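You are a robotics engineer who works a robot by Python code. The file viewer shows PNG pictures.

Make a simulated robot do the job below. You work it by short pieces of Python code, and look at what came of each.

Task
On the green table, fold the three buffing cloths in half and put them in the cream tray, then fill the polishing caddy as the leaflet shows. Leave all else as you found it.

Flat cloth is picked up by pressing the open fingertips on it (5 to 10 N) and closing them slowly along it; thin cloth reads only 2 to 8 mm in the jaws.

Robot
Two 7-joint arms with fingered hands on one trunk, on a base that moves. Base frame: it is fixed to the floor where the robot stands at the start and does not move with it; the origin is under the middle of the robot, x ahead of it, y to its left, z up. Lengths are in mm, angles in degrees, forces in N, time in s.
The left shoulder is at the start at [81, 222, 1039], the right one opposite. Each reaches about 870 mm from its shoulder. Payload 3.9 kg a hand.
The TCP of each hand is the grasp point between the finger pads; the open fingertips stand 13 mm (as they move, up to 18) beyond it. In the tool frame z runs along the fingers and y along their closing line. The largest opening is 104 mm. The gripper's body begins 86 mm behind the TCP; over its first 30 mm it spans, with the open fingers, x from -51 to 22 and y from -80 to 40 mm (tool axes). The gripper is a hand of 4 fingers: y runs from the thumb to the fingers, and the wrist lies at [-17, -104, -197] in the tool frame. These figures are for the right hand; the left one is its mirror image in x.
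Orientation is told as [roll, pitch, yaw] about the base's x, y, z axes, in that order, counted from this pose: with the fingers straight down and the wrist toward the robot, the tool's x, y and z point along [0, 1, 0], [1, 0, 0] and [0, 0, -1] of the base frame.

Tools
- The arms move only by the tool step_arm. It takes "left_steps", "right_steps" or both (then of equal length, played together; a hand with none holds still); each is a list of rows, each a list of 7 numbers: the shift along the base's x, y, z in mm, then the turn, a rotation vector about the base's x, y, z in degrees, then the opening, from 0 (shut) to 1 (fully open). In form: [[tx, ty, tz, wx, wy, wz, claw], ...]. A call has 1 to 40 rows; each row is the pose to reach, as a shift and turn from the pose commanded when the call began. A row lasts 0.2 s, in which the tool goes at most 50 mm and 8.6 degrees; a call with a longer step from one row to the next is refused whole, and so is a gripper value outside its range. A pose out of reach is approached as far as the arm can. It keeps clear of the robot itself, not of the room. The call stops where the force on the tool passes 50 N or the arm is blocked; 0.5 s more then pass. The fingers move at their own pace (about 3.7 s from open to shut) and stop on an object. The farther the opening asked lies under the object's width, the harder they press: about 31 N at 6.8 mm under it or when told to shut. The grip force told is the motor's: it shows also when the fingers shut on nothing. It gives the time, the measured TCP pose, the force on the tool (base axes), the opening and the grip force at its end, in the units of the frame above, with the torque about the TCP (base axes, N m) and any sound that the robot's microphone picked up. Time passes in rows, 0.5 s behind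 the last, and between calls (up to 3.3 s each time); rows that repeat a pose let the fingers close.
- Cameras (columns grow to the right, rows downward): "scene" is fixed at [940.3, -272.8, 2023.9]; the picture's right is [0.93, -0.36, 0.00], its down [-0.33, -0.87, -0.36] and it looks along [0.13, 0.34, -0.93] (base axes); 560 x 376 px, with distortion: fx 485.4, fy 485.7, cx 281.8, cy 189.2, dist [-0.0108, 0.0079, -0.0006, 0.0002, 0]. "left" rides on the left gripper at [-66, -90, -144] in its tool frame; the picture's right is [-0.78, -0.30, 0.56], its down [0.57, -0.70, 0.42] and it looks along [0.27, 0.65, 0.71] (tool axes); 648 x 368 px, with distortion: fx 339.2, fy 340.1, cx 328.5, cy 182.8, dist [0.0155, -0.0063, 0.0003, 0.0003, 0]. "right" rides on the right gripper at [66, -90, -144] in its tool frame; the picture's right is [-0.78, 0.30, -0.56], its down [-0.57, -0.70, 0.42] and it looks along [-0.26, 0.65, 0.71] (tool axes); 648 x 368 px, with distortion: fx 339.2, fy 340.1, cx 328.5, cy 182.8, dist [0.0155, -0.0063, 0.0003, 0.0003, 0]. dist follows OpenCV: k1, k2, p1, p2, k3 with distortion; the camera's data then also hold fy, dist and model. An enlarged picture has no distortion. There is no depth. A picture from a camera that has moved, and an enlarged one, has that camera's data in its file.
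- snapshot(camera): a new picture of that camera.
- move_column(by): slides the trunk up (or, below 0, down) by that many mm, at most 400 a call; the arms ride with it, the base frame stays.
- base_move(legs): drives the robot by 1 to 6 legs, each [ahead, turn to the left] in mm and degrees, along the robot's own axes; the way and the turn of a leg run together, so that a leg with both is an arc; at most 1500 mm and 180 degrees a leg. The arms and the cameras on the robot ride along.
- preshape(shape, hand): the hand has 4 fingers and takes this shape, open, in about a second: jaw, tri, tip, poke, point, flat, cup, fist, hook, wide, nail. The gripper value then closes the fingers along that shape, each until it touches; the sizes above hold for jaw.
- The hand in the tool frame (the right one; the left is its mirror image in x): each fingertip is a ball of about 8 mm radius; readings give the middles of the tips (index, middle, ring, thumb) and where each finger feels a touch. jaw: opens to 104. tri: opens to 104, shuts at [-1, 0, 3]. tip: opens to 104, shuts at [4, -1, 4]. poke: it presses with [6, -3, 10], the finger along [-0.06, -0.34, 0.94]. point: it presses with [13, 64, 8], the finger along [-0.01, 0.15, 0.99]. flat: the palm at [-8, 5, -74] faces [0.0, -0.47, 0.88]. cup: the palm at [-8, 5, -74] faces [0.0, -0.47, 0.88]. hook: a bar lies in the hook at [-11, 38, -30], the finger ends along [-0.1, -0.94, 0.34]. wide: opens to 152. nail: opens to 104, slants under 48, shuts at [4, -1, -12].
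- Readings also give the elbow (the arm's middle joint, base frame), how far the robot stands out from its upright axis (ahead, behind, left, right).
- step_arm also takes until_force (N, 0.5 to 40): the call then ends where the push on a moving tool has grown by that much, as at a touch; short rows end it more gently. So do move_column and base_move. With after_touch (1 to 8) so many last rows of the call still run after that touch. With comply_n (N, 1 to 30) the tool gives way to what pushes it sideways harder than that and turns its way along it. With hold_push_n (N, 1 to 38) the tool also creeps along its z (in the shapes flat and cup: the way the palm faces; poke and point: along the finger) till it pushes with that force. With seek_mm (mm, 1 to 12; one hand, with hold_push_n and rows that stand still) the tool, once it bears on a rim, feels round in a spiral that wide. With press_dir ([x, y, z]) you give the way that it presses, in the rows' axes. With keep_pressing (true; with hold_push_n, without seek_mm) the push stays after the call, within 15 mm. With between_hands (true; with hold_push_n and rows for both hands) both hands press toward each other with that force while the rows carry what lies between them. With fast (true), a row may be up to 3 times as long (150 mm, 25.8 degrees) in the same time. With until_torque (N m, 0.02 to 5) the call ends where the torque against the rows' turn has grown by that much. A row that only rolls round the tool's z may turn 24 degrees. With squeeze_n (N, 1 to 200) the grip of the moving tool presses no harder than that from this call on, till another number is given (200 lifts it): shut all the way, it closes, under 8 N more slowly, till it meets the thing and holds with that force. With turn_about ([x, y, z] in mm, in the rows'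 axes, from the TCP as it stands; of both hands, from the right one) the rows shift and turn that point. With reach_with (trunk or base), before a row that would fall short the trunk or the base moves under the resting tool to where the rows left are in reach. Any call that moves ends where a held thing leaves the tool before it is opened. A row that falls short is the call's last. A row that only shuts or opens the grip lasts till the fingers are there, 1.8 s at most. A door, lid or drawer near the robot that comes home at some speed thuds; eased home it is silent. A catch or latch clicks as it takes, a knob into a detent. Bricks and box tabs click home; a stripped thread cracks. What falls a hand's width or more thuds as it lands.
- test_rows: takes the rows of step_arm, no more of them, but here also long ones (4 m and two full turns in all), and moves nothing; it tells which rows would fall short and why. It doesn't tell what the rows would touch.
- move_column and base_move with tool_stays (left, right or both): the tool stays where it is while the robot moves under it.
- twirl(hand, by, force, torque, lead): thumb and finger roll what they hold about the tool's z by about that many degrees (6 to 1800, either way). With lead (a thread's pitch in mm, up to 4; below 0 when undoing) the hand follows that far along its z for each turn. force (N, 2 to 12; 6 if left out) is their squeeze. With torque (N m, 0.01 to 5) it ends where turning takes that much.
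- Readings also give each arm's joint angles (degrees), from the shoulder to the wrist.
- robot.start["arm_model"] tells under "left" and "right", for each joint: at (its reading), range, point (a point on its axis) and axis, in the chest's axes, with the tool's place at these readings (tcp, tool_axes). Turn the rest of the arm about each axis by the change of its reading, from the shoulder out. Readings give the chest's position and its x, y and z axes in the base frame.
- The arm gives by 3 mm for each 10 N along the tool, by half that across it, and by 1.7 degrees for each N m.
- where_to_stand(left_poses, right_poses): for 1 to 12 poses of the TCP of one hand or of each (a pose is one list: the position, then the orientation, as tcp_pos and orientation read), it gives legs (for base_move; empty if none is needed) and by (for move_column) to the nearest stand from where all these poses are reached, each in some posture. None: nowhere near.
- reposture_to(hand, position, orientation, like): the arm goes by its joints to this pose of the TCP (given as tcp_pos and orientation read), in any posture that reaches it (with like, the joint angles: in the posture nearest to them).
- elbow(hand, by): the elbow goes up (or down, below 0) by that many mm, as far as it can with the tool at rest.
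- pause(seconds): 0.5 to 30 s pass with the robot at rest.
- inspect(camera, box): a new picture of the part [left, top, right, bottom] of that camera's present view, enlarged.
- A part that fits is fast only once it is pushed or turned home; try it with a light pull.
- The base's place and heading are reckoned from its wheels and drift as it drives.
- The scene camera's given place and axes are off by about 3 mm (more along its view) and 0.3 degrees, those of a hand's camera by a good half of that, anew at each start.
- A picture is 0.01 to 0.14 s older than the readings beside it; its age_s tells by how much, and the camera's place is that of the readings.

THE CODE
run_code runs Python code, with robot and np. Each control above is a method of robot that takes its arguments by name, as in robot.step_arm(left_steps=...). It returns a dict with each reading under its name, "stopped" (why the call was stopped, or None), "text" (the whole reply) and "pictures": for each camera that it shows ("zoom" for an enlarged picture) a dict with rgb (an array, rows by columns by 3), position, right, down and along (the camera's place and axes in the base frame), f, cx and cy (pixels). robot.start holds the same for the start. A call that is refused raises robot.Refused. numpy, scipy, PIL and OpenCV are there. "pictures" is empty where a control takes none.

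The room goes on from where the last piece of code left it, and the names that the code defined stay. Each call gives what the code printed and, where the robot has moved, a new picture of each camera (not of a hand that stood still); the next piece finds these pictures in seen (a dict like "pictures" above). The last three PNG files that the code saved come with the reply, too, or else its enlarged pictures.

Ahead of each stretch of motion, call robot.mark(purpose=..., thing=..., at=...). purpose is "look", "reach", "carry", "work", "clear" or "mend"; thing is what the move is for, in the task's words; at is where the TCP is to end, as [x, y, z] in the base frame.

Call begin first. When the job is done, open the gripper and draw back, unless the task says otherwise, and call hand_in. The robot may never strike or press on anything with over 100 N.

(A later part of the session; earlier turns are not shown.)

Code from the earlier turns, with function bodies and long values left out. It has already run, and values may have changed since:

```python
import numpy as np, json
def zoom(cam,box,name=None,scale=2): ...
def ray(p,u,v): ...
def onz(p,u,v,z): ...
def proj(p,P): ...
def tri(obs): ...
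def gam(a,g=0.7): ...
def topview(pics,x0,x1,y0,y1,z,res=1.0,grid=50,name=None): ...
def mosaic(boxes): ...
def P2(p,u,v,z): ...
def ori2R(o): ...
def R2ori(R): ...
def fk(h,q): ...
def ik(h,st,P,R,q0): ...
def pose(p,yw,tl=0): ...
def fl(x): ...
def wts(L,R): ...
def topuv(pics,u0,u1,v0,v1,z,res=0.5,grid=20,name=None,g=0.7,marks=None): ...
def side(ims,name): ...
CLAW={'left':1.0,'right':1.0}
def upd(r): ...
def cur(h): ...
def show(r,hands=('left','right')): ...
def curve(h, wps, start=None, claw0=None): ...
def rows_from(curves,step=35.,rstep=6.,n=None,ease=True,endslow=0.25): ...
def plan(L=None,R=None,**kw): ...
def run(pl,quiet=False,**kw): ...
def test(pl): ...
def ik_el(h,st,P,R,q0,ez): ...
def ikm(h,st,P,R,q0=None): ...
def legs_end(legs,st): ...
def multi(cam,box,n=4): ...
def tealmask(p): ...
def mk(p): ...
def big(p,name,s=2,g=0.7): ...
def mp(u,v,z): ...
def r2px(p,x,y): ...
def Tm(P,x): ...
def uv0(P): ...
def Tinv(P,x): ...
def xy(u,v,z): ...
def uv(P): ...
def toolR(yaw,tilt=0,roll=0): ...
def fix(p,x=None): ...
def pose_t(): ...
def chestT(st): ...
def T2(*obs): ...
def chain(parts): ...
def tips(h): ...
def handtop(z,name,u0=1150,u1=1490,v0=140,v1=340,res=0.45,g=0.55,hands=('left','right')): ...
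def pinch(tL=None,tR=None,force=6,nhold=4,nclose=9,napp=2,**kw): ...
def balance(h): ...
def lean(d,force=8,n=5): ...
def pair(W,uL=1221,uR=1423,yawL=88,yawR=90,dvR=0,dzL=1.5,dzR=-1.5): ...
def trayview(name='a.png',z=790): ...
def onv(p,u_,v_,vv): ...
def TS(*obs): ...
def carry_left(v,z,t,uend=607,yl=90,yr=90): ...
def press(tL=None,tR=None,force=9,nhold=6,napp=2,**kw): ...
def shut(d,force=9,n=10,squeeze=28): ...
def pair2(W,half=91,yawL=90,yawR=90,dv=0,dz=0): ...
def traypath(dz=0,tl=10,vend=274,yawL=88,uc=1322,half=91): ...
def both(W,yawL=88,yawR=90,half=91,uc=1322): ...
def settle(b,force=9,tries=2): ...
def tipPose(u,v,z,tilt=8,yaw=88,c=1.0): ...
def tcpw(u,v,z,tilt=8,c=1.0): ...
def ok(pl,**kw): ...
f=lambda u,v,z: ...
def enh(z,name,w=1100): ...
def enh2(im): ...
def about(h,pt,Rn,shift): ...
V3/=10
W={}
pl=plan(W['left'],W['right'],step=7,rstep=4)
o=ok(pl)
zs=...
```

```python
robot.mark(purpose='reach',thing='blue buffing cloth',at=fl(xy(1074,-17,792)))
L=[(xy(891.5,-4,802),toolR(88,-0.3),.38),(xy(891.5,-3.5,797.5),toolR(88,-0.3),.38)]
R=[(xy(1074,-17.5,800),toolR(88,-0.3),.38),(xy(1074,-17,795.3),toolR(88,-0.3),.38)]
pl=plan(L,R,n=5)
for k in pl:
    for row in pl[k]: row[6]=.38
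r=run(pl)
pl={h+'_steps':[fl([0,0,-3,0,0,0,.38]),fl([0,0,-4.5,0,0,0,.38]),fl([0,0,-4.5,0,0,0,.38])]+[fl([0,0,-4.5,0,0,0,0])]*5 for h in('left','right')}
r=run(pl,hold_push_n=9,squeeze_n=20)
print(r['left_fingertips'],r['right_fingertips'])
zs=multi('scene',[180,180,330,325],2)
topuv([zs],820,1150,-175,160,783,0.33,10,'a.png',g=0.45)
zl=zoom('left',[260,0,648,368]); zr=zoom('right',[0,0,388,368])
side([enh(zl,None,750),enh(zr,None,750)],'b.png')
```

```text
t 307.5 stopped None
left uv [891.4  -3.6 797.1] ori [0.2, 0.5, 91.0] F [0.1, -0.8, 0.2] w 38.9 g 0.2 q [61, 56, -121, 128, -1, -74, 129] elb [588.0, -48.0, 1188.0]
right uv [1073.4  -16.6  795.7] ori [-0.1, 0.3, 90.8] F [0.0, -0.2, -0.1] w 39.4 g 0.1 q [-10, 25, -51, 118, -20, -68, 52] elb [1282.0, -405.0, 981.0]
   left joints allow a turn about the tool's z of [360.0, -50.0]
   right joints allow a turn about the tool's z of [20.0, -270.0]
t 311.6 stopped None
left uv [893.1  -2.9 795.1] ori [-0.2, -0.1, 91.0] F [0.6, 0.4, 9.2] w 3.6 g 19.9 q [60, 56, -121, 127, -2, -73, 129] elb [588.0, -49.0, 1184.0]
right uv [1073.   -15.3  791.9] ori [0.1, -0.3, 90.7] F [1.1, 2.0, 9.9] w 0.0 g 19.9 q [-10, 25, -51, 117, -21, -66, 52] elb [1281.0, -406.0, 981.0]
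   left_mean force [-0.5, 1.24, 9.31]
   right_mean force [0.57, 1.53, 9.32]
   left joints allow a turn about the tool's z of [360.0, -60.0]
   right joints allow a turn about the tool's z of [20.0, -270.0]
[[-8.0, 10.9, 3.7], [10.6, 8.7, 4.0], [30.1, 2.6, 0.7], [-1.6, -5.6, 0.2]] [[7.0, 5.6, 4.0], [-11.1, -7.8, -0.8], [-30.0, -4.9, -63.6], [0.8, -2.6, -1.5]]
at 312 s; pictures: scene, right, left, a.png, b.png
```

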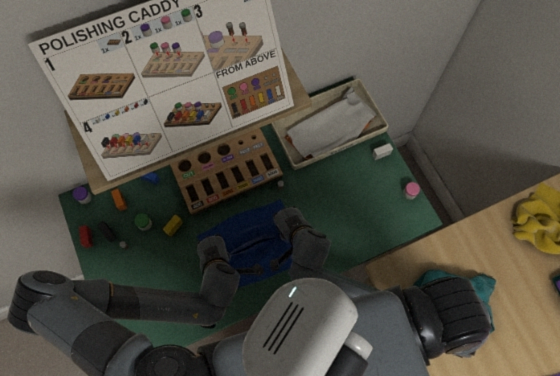

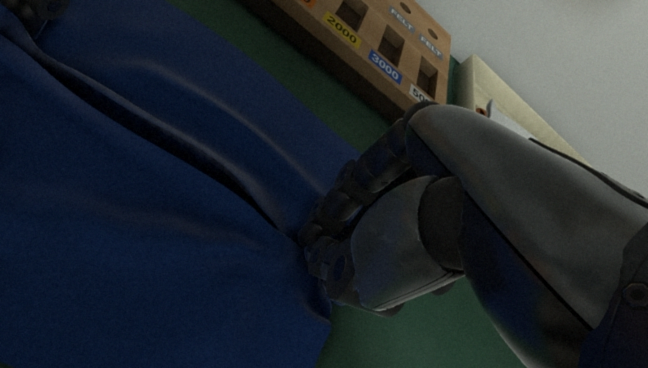

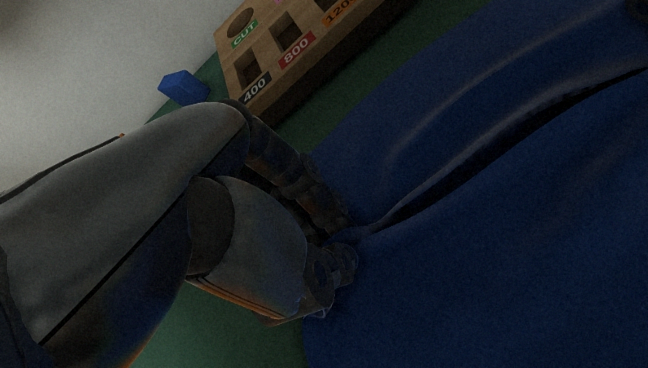

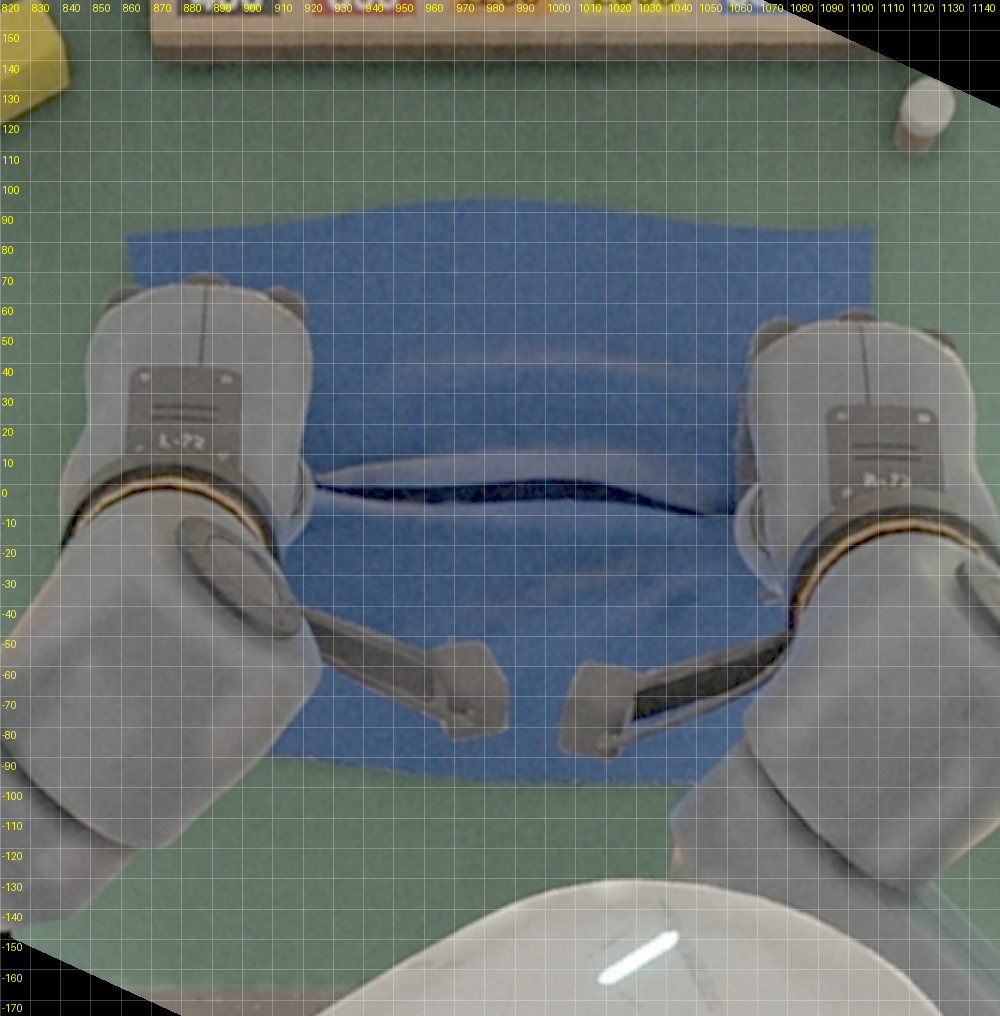

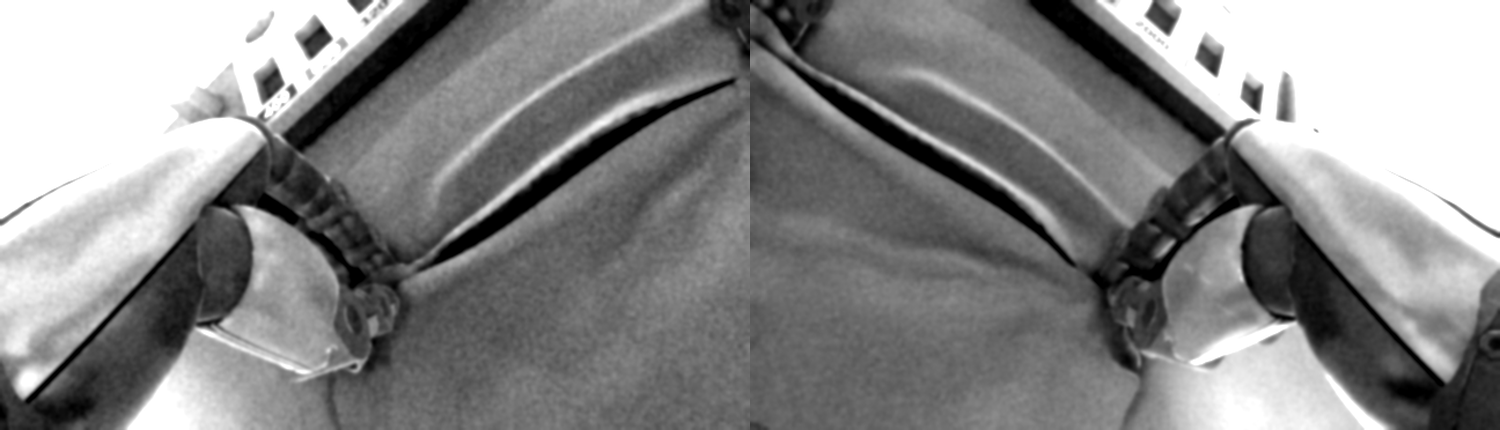

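```python
robot.mark(purpose='carry',thing='blue buffing cloth',at=fl(xy(1073,-12,848)))
L=[(xy(893,-3,812),toolR(88,0),0),(xy(893,-3,850),toolR(88,0),0)];R=[(xy(1073,-15,809),toolR(88,0),0),(xy(1073,-12,848),toolR(88,0),0)]
pl=plan(L,R,n=8); o=ok(pl); print(o)
if o[0]:
    r=run(pl)
    print(r['left_fingertips'],r['right_fingertips'])
    zs=multi('scene',[180,180,330,325],2)
    topuv([zs],820,1150,-175,160,783,0.33,10,'a.png',g=0.45)
    zl=zoom('left',[260,0,648,368]); zr=zoom('right',[0,0,388,368])
    side([enh(zl,None,750),enh(zr,None,750)],'b.png')
```

```text
(True, 'every row is in reach')
t 313.2 stopped stopped in row 6 (right hand): the held thing left the tool; the commanded pose is now the measured one
left uv [891.1  -3.4 828.8] ori [-0.1, 0.3, 91.0] F [-0.1, -0.5, 0.1] w 1.2 g 20.1 q [64, 60, -120, 133, 1, -75, 127] elb [579.0, -49.0, 1207.0]
right uv [1073.2  -15.8  824.8] ori [-0.2, 0.5, 91.2] F [0.1, 0.0, -0.7] w 0.0 g 17.7 q [-9, 24, -50, 122, -19, -72, 49] elb [1281.0, -402.0, 981.0]
   left joints allow a turn about the tool's z of [360.0, -60.0]
   right joints allow a turn about the tool's z of [20.0, -270.0]
   stopped in row 6 (right hand) the held thing left the tool; the commanded pose is now the measured one
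[[-7.6, 9.5, 3.6], [10.7, 6.1, 4.3], [30.3, 0.8, 0.7], [-1.5, -4.6, 0.5]] [[7.0, 6.0, 4.8], [-10.6, -8.2, -2.2], [-30.0, -4.9, -63.6], [0.6, -0.6, -1.0]]
at 315 s; pictures: scene, right, left, a.png, b.png
```

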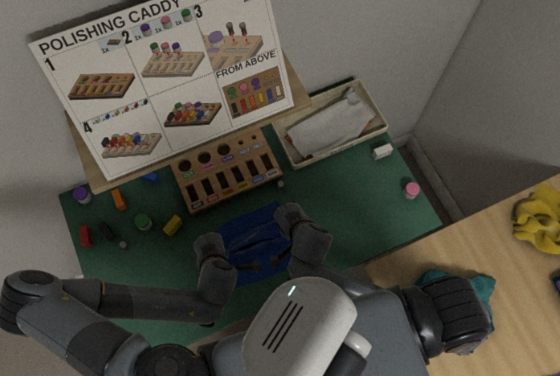

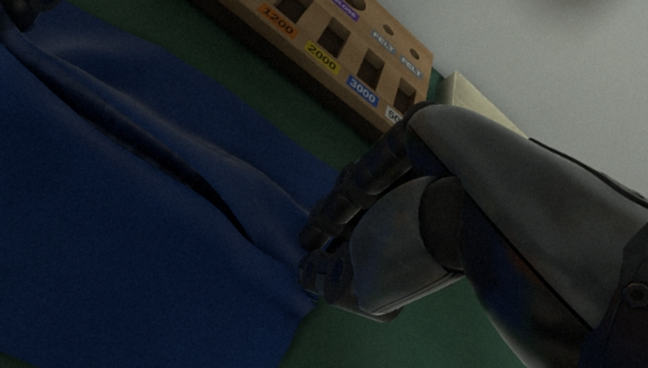

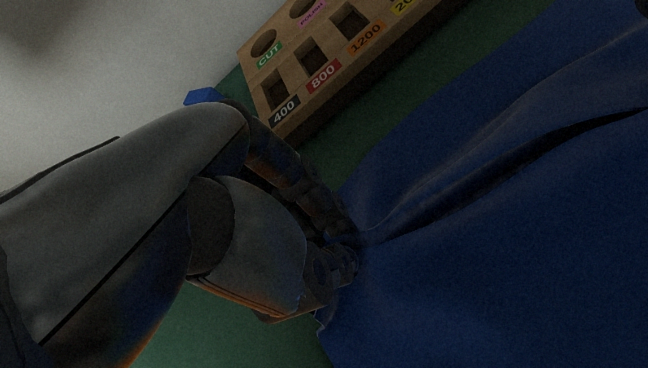

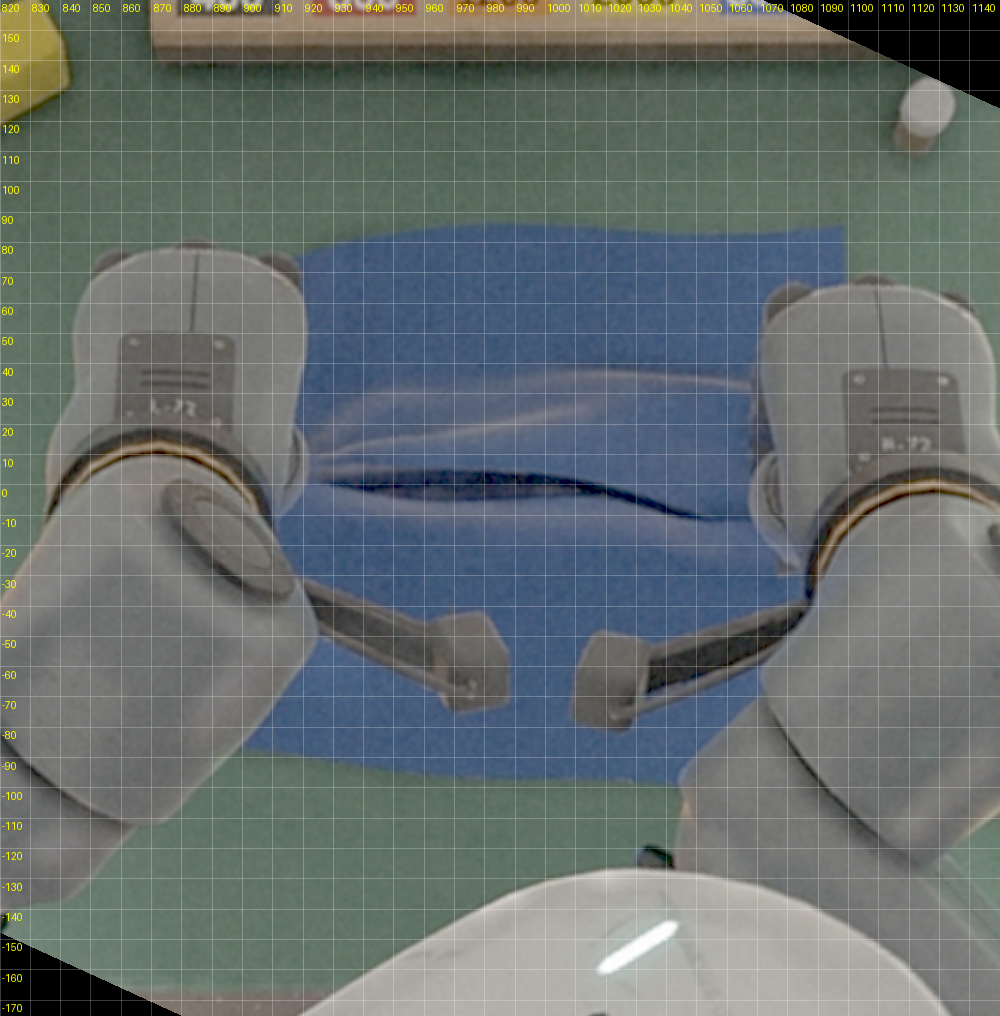

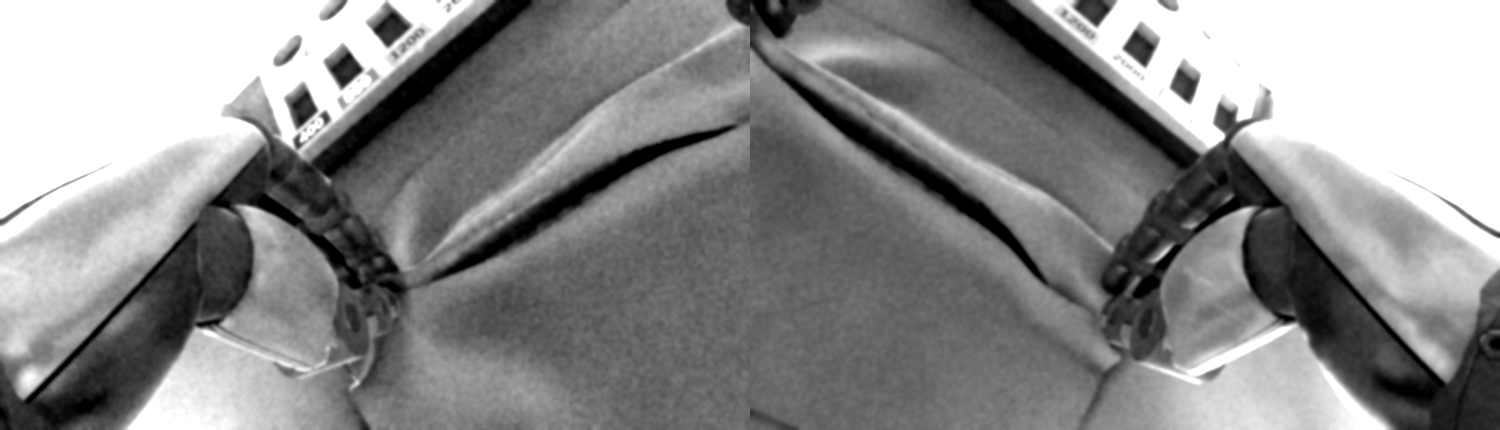

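```python
robot.mark(purpose='mend',thing='blue buffing cloth',at=fl(xy(1068,52,797)))
r=upd(robot.preshape(shape='jaw',hand='right')); CLAW['right']=1.0
print(r['right_fingertips'],r['left_grasp_force'],r['left_gripper_width'])
Rt=toolR(88,-14); pt=np.array([0,28,4.0])
def fp(v,z): return xy(1066,v,z)-Rt@pt
R=[(xy(1070,-8,822),toolR(88,-5),.38),(fp(46,806),Rt,.38),(fp(46,790.5),Rt,.38)]
pl=plan(None,R,n=12)
for row in pl['right_steps']: row[6]=.38
o=ok(pl); print(o)
if o[0]:
    r=run(pl)
    pl=plan(None,[(fp(79,788),Rt,.38)],n=7)
    r=run(pl,hold_push_n=3,press_dir=[0,0,-1])
    R=[(xy(1068,30,816),toolR(88,-7),.38),(xy(1068,4,812),toolR(88,-0.5),.38)]
    r=run(plan(None,R,n=6))
    print(r['left_grasp_force'],r['left_gripper_width'])
    zs=multi('scene',[180,180,330,325],2)
    topuv([zs],820,1150,-175,160,783,0.33,10,'a.png',g=0.45)
    ps=handtop(783,'c.png',830,1140,-150,150,0.45,g=0.45)
    zl=zoom('left',[260,0,648,368]); zr=zoom('right',[0,0,388,368])
    side([enh(zl,None,750),enh(zr,None,750)],'b.png')
```

```text
[[11.9, 57.2, 3.6], [-10.9, 57.6, 4.8], [-33.2, 52.2, 2.2], [-0.1, -57.4, 3.0]] 19.9 1.0
(True, 'every row is in reach')
t 319.9 stopped None
right uv [1065.    19.8  801.1] ori [-0.2, 13.9, 91.0] F [0.5, 0.7, -0.5] w 39.8 g 0.1 q [2, 16, -46, 111, -3, -83, 43] elb [1253.0, -332.0, 970.0]
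   right joints allow a turn about the tool's z of [20.0, -240.0]
t 322.1 stopped None
right uv [1064.8   52.6  797.7] ori [0.2, 14.0, 91.1] F [0.0, -3.2, 4.6] w 39.4 g 0.0 q [7, 14, -44, 104, 0, -82, 42] elb [1245.0, -304.0, 972.0]
   right joints allow a turn about the tool's z of [50.0, -220.0]
t 323.9 stopped None
right uv [1068.2    4.4  810.4] ori [0.0, 0.9, 90.8] F [0.0, 0.1, -0.3] w 41.5 g 0.0 q [-7, 21, -50, 117, -18, -71, 48] elb [1269.0, -386.0, 975.0]
   right joints allow a turn about the tool's z of [20.0, -270.0]
20.1 0.5
at 324 s; pictures: scene, right, a.png, c.png, b.png
```

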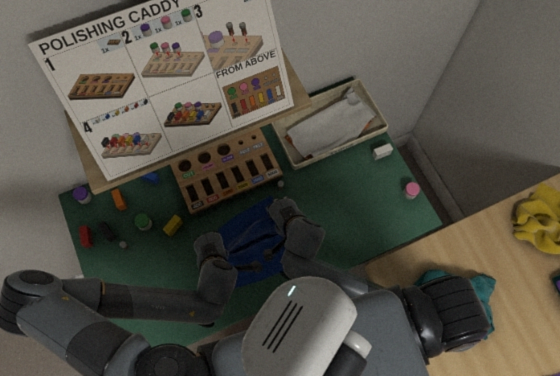

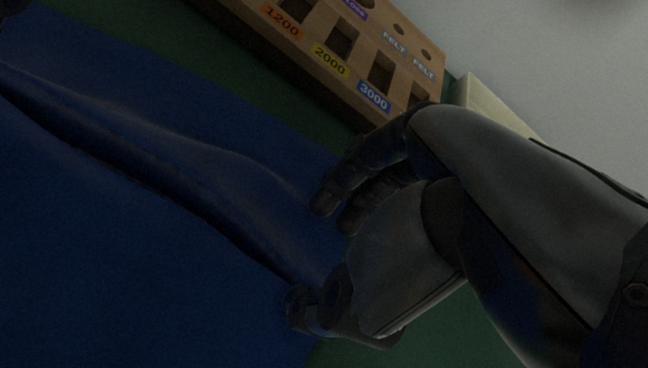

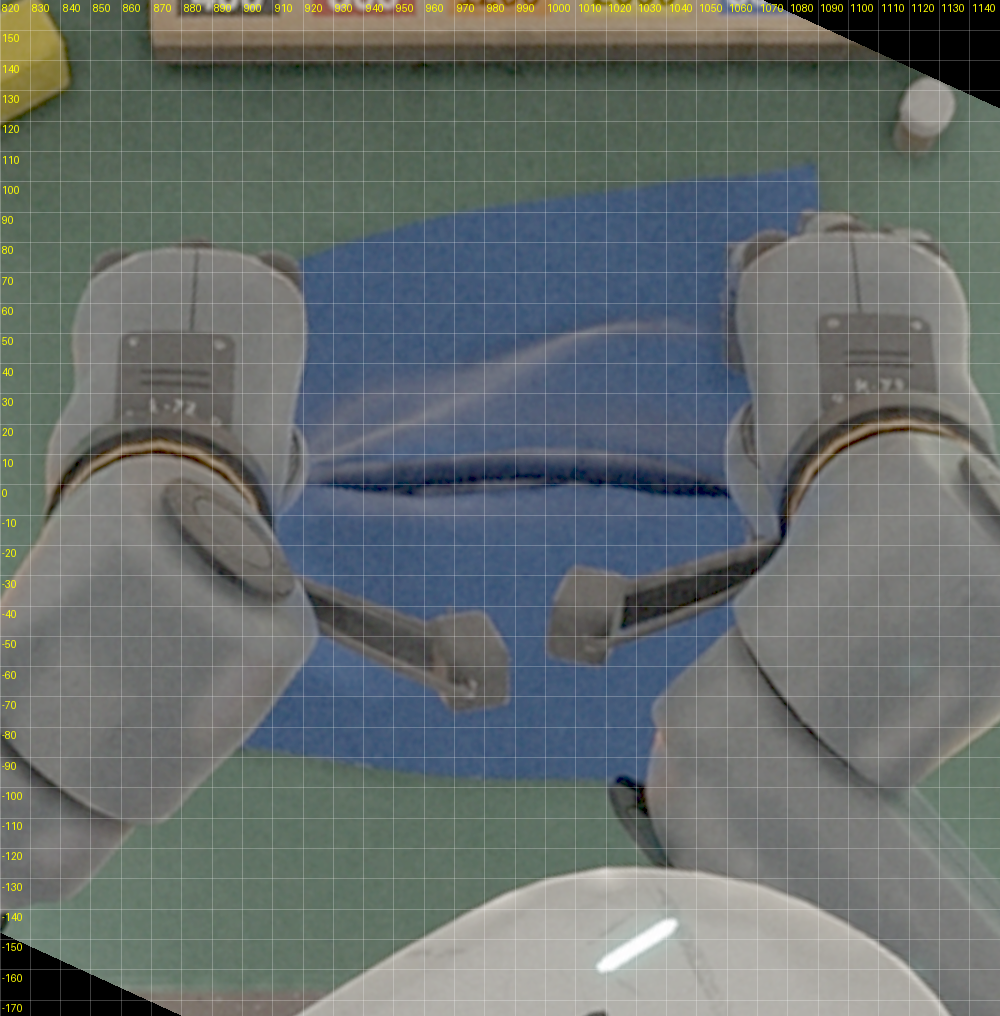

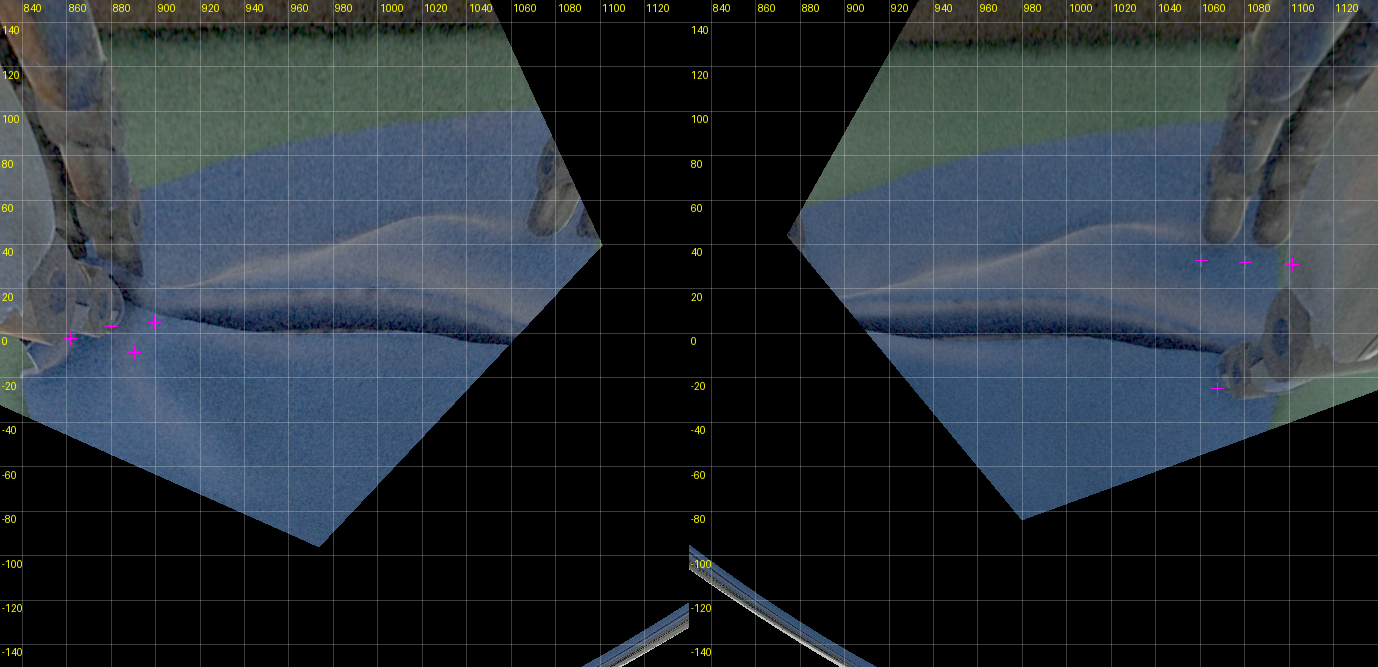

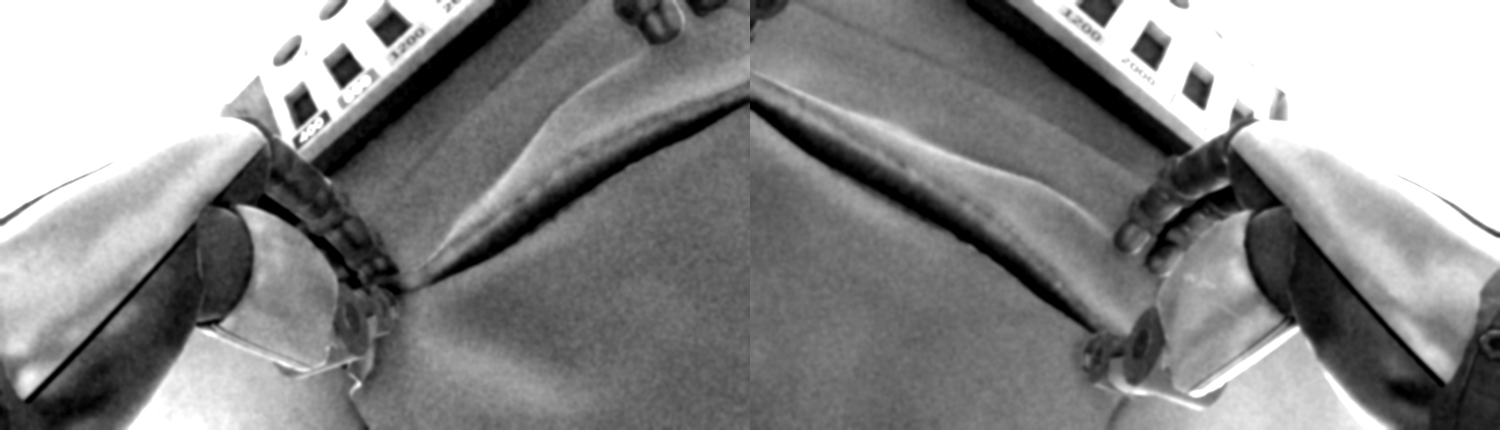

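```python
robot.mark(purpose='mend',thing='blue buffing cloth',at=fl(xy(1066,-4,792)))
R=[(xy(1066.5,-3,805),toolR(88,-0.5),.4),(xy(1066,-4,795.3),toolR(88,-0.5),.4)]
r=run(plan(None,R,n=4))
pl={'right_steps':[fl([0,0,-3.5,0,0,0,.4]),fl([0,0,-5,0,0,0,.4])]+[fl([0,0,-5,0,0,0,0])]*4}
r=run(pl,hold_push_n=9,squeeze_n=20)
print(r['right_fingertips'],r['left_grasp_force'],r['left_gripper_width'])
zr=zoom('right',[120,110,420,340]); enh(zr,'c.png',900)
L=[(xy(891,-3,832),toolR(88,0),0),(xy(890,-3,856),toolR(89,0),0)];R=[(xy(1067,-3,815),toolR(88,0),0),(xy(1071,-3,854),toolR(89,0),0)]
pl=plan(L,R,n=8); o=ok(pl); print(o)
if o[0]:
    robot.mark(purpose='carry',thing='blue buffing cloth',at=fl(R[-1][0]))
    r=run(pl)
    print(r['left_fingertips'],r['right_fingertips'])
    zs=multi('scene',[180,180,330,325],2)
    topuv([zs],820,1150,-175,160,783,0.33,10,'a.png',g=0.45)
    zl=zoom('left',[260,0,648,368]); zr=zoom('right',[0,0,388,368])
    side([enh(zl,None,750),enh(zr,None,750)],'b.png')
```

```text
t 325.4 stopped None
right uv [1066.1   -4.4  794.8] ori [-0.2, 0.5, 90.8] F [0.0, 0.0, -0.5] w 42.7 g 0.1 q [-8, 22, -50, 115, -20, -68, 50] elb [1270.0, -396.0, 976.0]
   right joints allow a turn about the tool's z of [20.0, -250.0]
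t 328.5 stopped None
right uv [1066.1   -2.2  790.3] ori [0.0, -0.4, 90.8] F [1.2, 0.3, 12.6] w 8.4 g 20.3 q [-9, 22, -50, 114, -21, -66, 51] elb [1268.0, -396.0, 976.0]
   left_mean force [0.2, -0.34, -0.13]
   right_mean force [0.43, -0.22, 8.07]
   right joints allow a turn about the tool's z of [20.0, -250.0]
[[7.0, 6.6, 3.3], [-10.4, 7.0, 2.3], [-29.9, 4.6, 1.0], [0.8, -10.1, -0.2]] 20.0 0.5
(True, 'every row is in reach')
t 330.7 stopped None
left uv [890.2  -2.6 856.1] ori [0.1, -0.3, 92.0] F [0.4, -0.6, -0.3] w 0.5 g 20.5 q [65, 63, -119, 138, 3, -78, 126] elb [572.0, -53.0, 1219.0]
right uv [1071.2   -5.   848. ] ori [0.2, 0.5, 91.7] F [-0.3, -0.1, -0.4] w 0.5 g 19.5 q [-8, 22, -49, 124, -17, -76, 45] elb [1272.0, -393.0, 976.0]
   left joints allow a turn about the tool's z of [360.0, -60.0]
   right joints allow a turn about the tool's z of [20.0, -270.0]
[[-8.3, 8.4, 3.6], [10.7, 6.1, 4.3], [29.4, -0.1, 1.0], [0.3, -5.4, 1.2]] [[7.4, 4.3, 3.8], [-11.2, 6.3, 5.3], [-28.4, -0.2, 0.3], [1.1, -11.5, 1.4]]
at 331 s; pictures: scene, right, left, c.png, a.png, b.png
```

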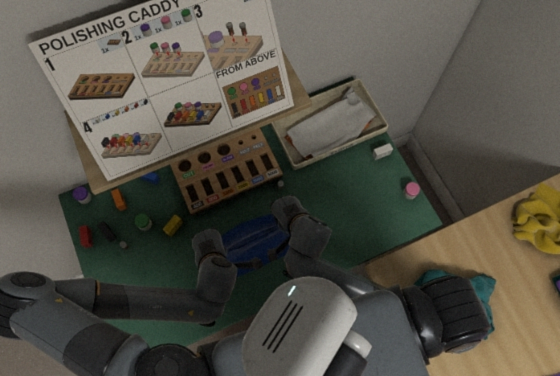

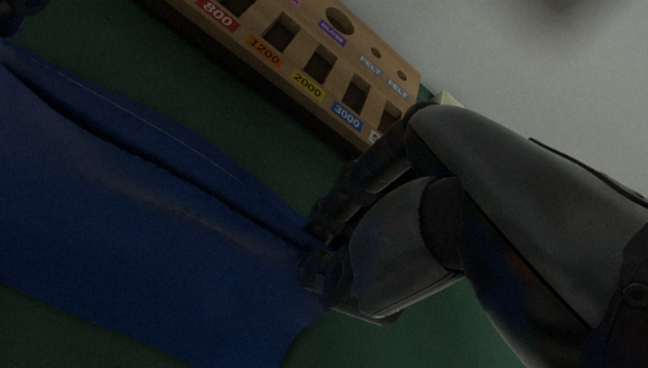

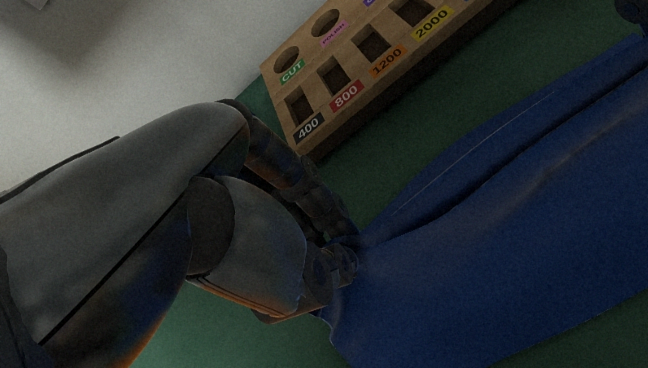

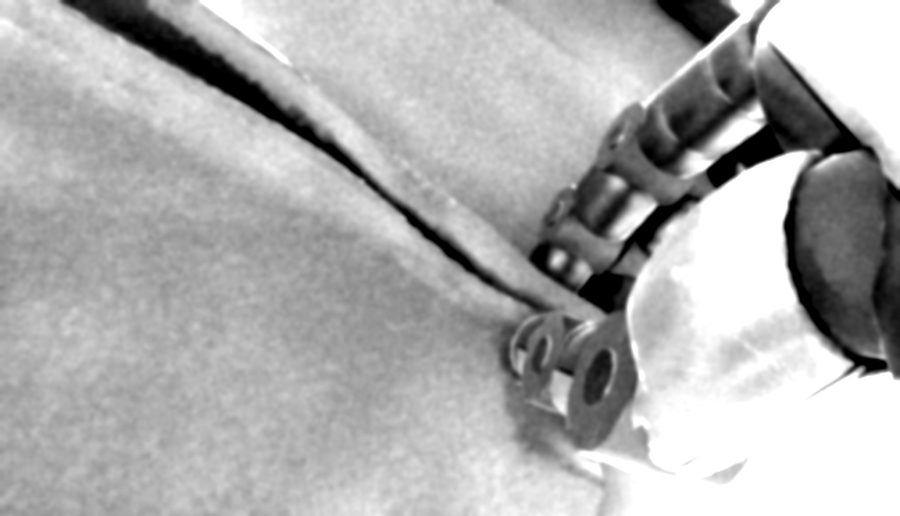

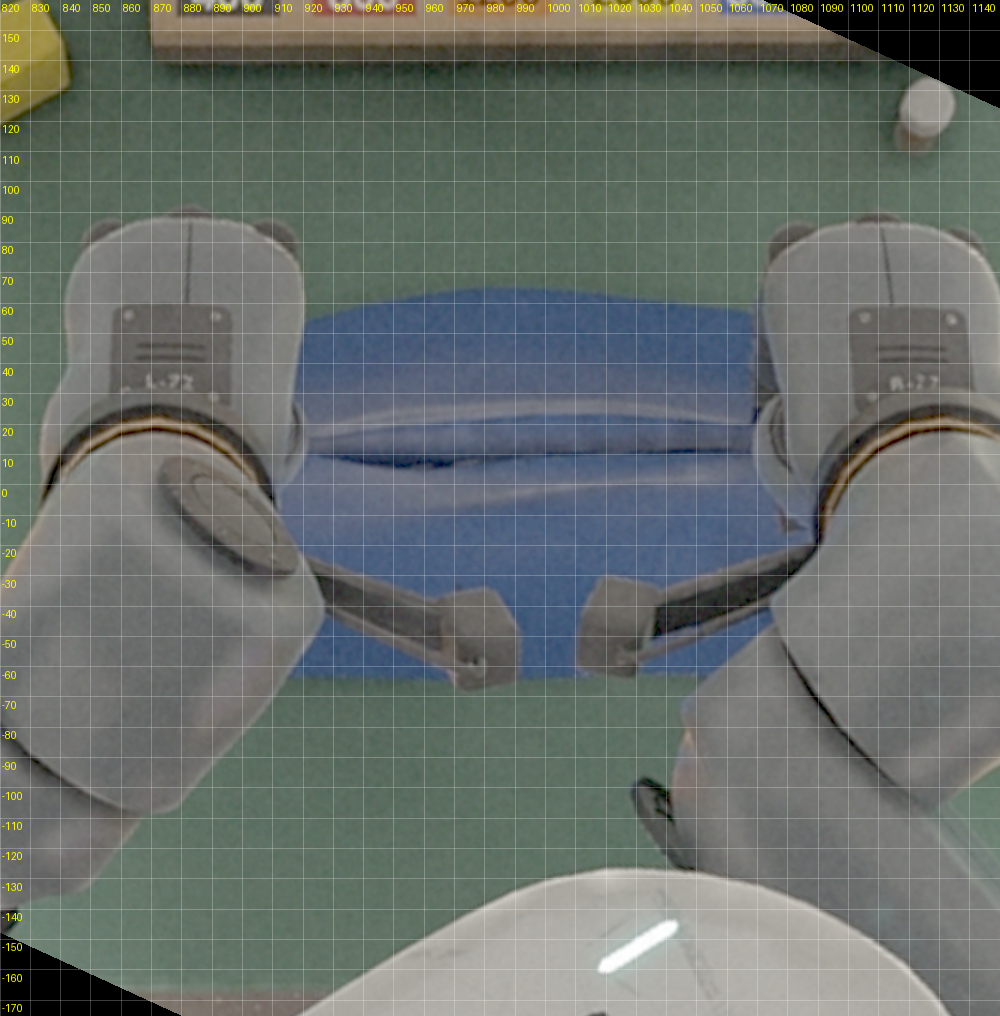

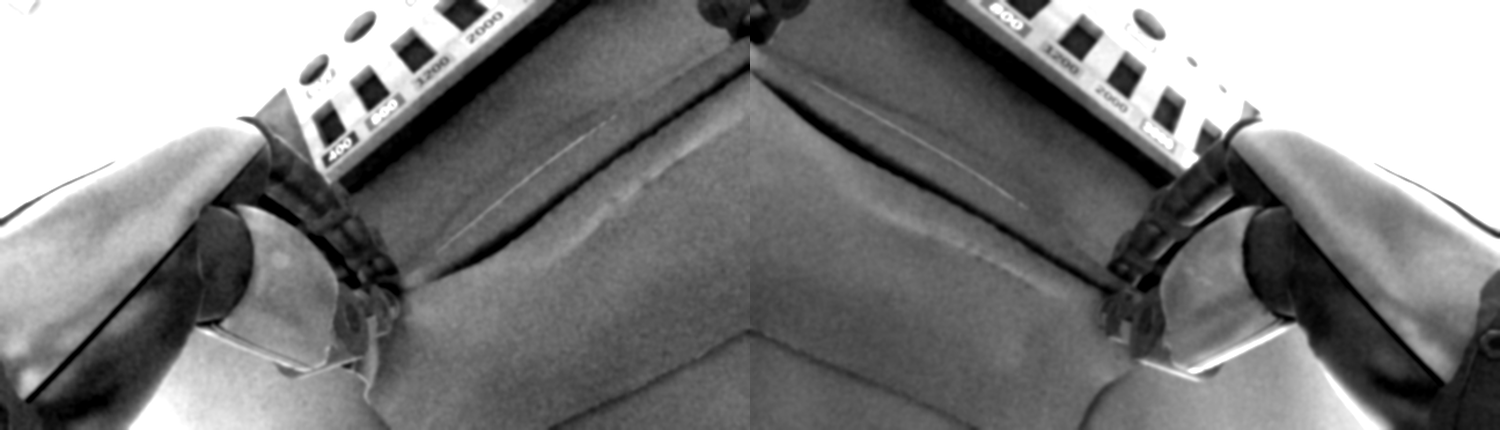

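```python
L1,R1=pair2([(992,12,890,0),(1040,40,928,0),(1140,58,940,4),(1250,68,942,10)],half=90.5,dz=2)
pl=plan(L1,R1,step=22); o=ok(pl); print(o,len(pl['left_steps']))
if o[0]:
    robot.mark(purpose='carry',thing='blue buffing cloth',at=fl(xy(1413,274,824)))
    r=run(pl)
    print(r['left_fingertips'],r['right_fingertips'])
```

```text
(True, 'every row is in reach') 17
t 334.7 stopped None
left uv [1159.2   68.2  942.8] ori [-0.1, -9.7, 92.7] F [0.7, -0.4, -0.1] w 0.5 g 20.2 q [83, 16, -99, 104, 35, -91, 124] elb [814.0, 6.0, 1222.0]
right uv [1340.7   67.8  940.7] ori [-0.4, -9.7, 93.5] F [-0.7, -0.3, -0.3] w 0.0 g 19.9 q [-10, 37, -2, 127, 28, -63, 14] elb [1356.0, -405.0, 1020.0]
   left joints allow a turn about the tool's z of [170.0, -50.0]
   right joints allow a turn about the tool's z of [10.0, -220.0]
[[-8.3, 8.4, 3.6], [10.7, 6.1, 4.3], [29.4, -0.1, 1.0], [0.3, -5.4, 1.2]] [[7.3, 5.8, 5.0], [-11.2, 6.3, 5.3], [-28.4, -0.2, 0.3], [0.6, -9.7, 1.4]]
at 335 s; pictures: scene, right, left
```

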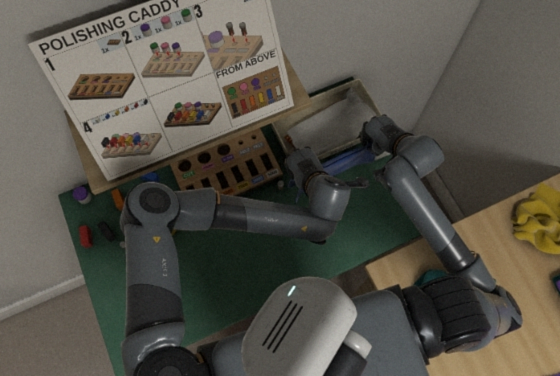

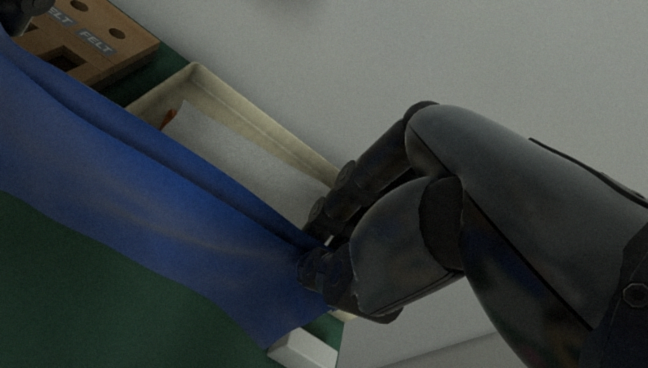

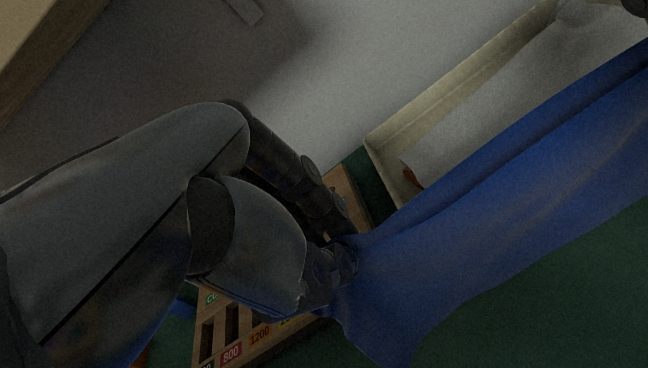

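```python
r=upd(robot.elbow(hand='right',by=70)); show(r,['right'])
if uv(r['right_elbow'])[2]>1065:
    r=upd(robot.move_column(by=-113,tool_stays='both')); show(r); print(r['chest position'])
    print(r['left_fingertips'],r['right_fingertips'])
    zs=multi('scene',[270,80,400,200],2)
    topuv([zs],1100,1490,20,340,797,0.35,20,'a.png',g=0.55)
```

```text
t 336.1 stopped None
right uv [1340.2   68.   940.3] ori [-0.3, -9.6, 93.5] F [-0.8, -0.6, -0.3] w 0.0 g 20.3 q [-12, 58, -10, 127, 30, -51, 31] elb [1424.0, -410.0, 1093.0]
t 338.5 stopped None
left uv [1159.9   68.9  943. ] ori [-0.1, -9.7, 92.7] F [1.2, -0.5, 0.1] w 0.5 g 19.9 q [91, 22, -87, 112, 45, -98, 118] elb [803.0, 12.0, 1163.0]
right uv [1340.8   68.1  941.7] ori [-0.4, -9.7, 93.6] F [-0.9, -0.7, -0.2] w 0.0 g 19.9 q [-8, 66, 4, 136, 46, -63, 33] elb [1451.0, -393.0, 1023.0]
[1008.4, -318.3, 1140.0]
[[-8.3, 8.4, 3.6], [10.7, 6.1, 4.3], [29.4, -0.1, 1.0], [0.3, -5.4, 1.2]] [[7.3, 5.8, 5.0], [-11.2, 6.3, 5.3], [-28.4, -0.2, 0.3], [0.6, -9.7, 1.4]]
at 339 s; pictures: scene, a.png
```

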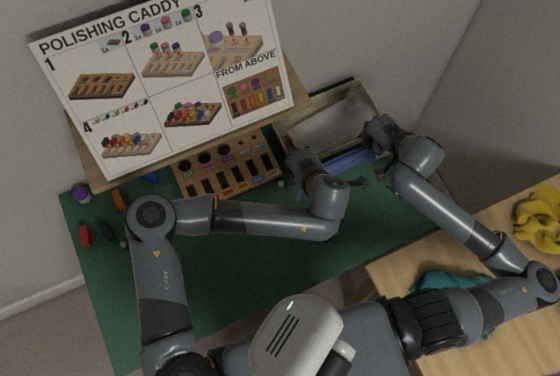

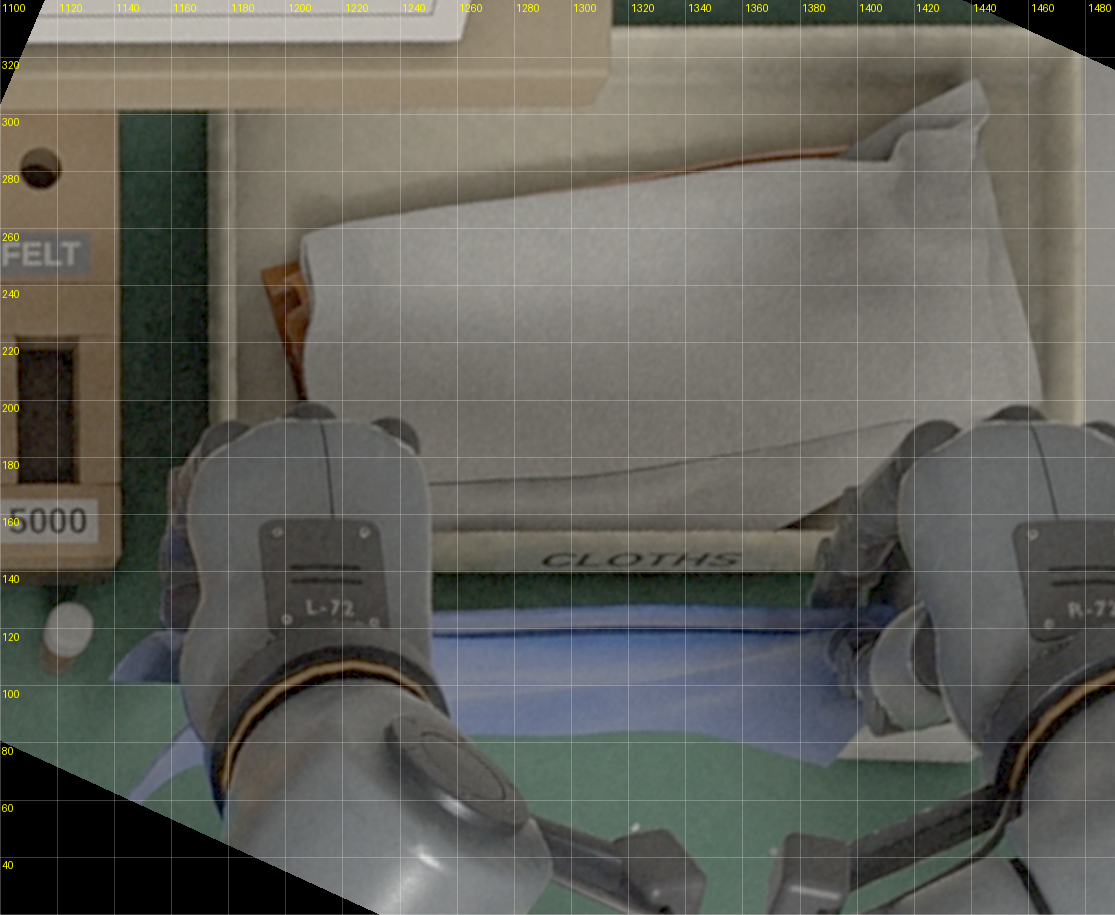

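```python
UC=1324
Lq,Rq=pair2([(1300,95,940,18),(UC,122,915,22),(UC,140,886,22),(UC,205,876,19),(UC,254,846,11),(UC,263,823,10)],half=90.5,yawL=88,dz=1)
pl=chain([(Lq[:2],Rq[:2],dict(step=22)),(Lq[2:],Rq[2:],dict(step=13))]); o=ok(pl); print(o,len(pl['left_steps']))
if o[0]:
    r=run(pl)
    print(r['left_fingertips'],r['right_fingertips'])
    zs=trayview('a.png',z=803)
    ps=handtop(803,'b.png',g=0.45)
```

```text
(True, 'every row is in reach') 23
t 343.6 stopped None
left uv [1233.   262.4  822.9] ori [0.0, -10.3, 91.3] F [0.2, -0.6, 0.1] w 0.5 g 19.4 q [85, -6, -100, 42, 47, -60, 96] elb [916.0, -43.0, 1088.0]
right uv [1414.5  263.1  821.7] ori [0.2, -10.3, 92.6] F [0.1, -0.5, 0.0] w 0.0 g 20.1 q [30, 47, -23, 80, 45, -47, 12] elb [1397.0, -225.0, 981.0]
   left joints allow a turn about the tool's z of [50.0, 0.0]
   right joints allow a turn about the tool's z of [10.0, -60.0]
[[-6.8, 8.9, 5.2], [10.7, 6.1, 4.3], [29.4, -0.1, 1.0], [0.3, -5.4, 1.2]] [[7.3, 5.8, 5.0], [-11.2, 6.3, 5.3], [-28.4, -0.2, 0.3], [0.6, -9.7, 1.4]]
at 344 s; pictures: scene, right, left, a.png, b.png
```

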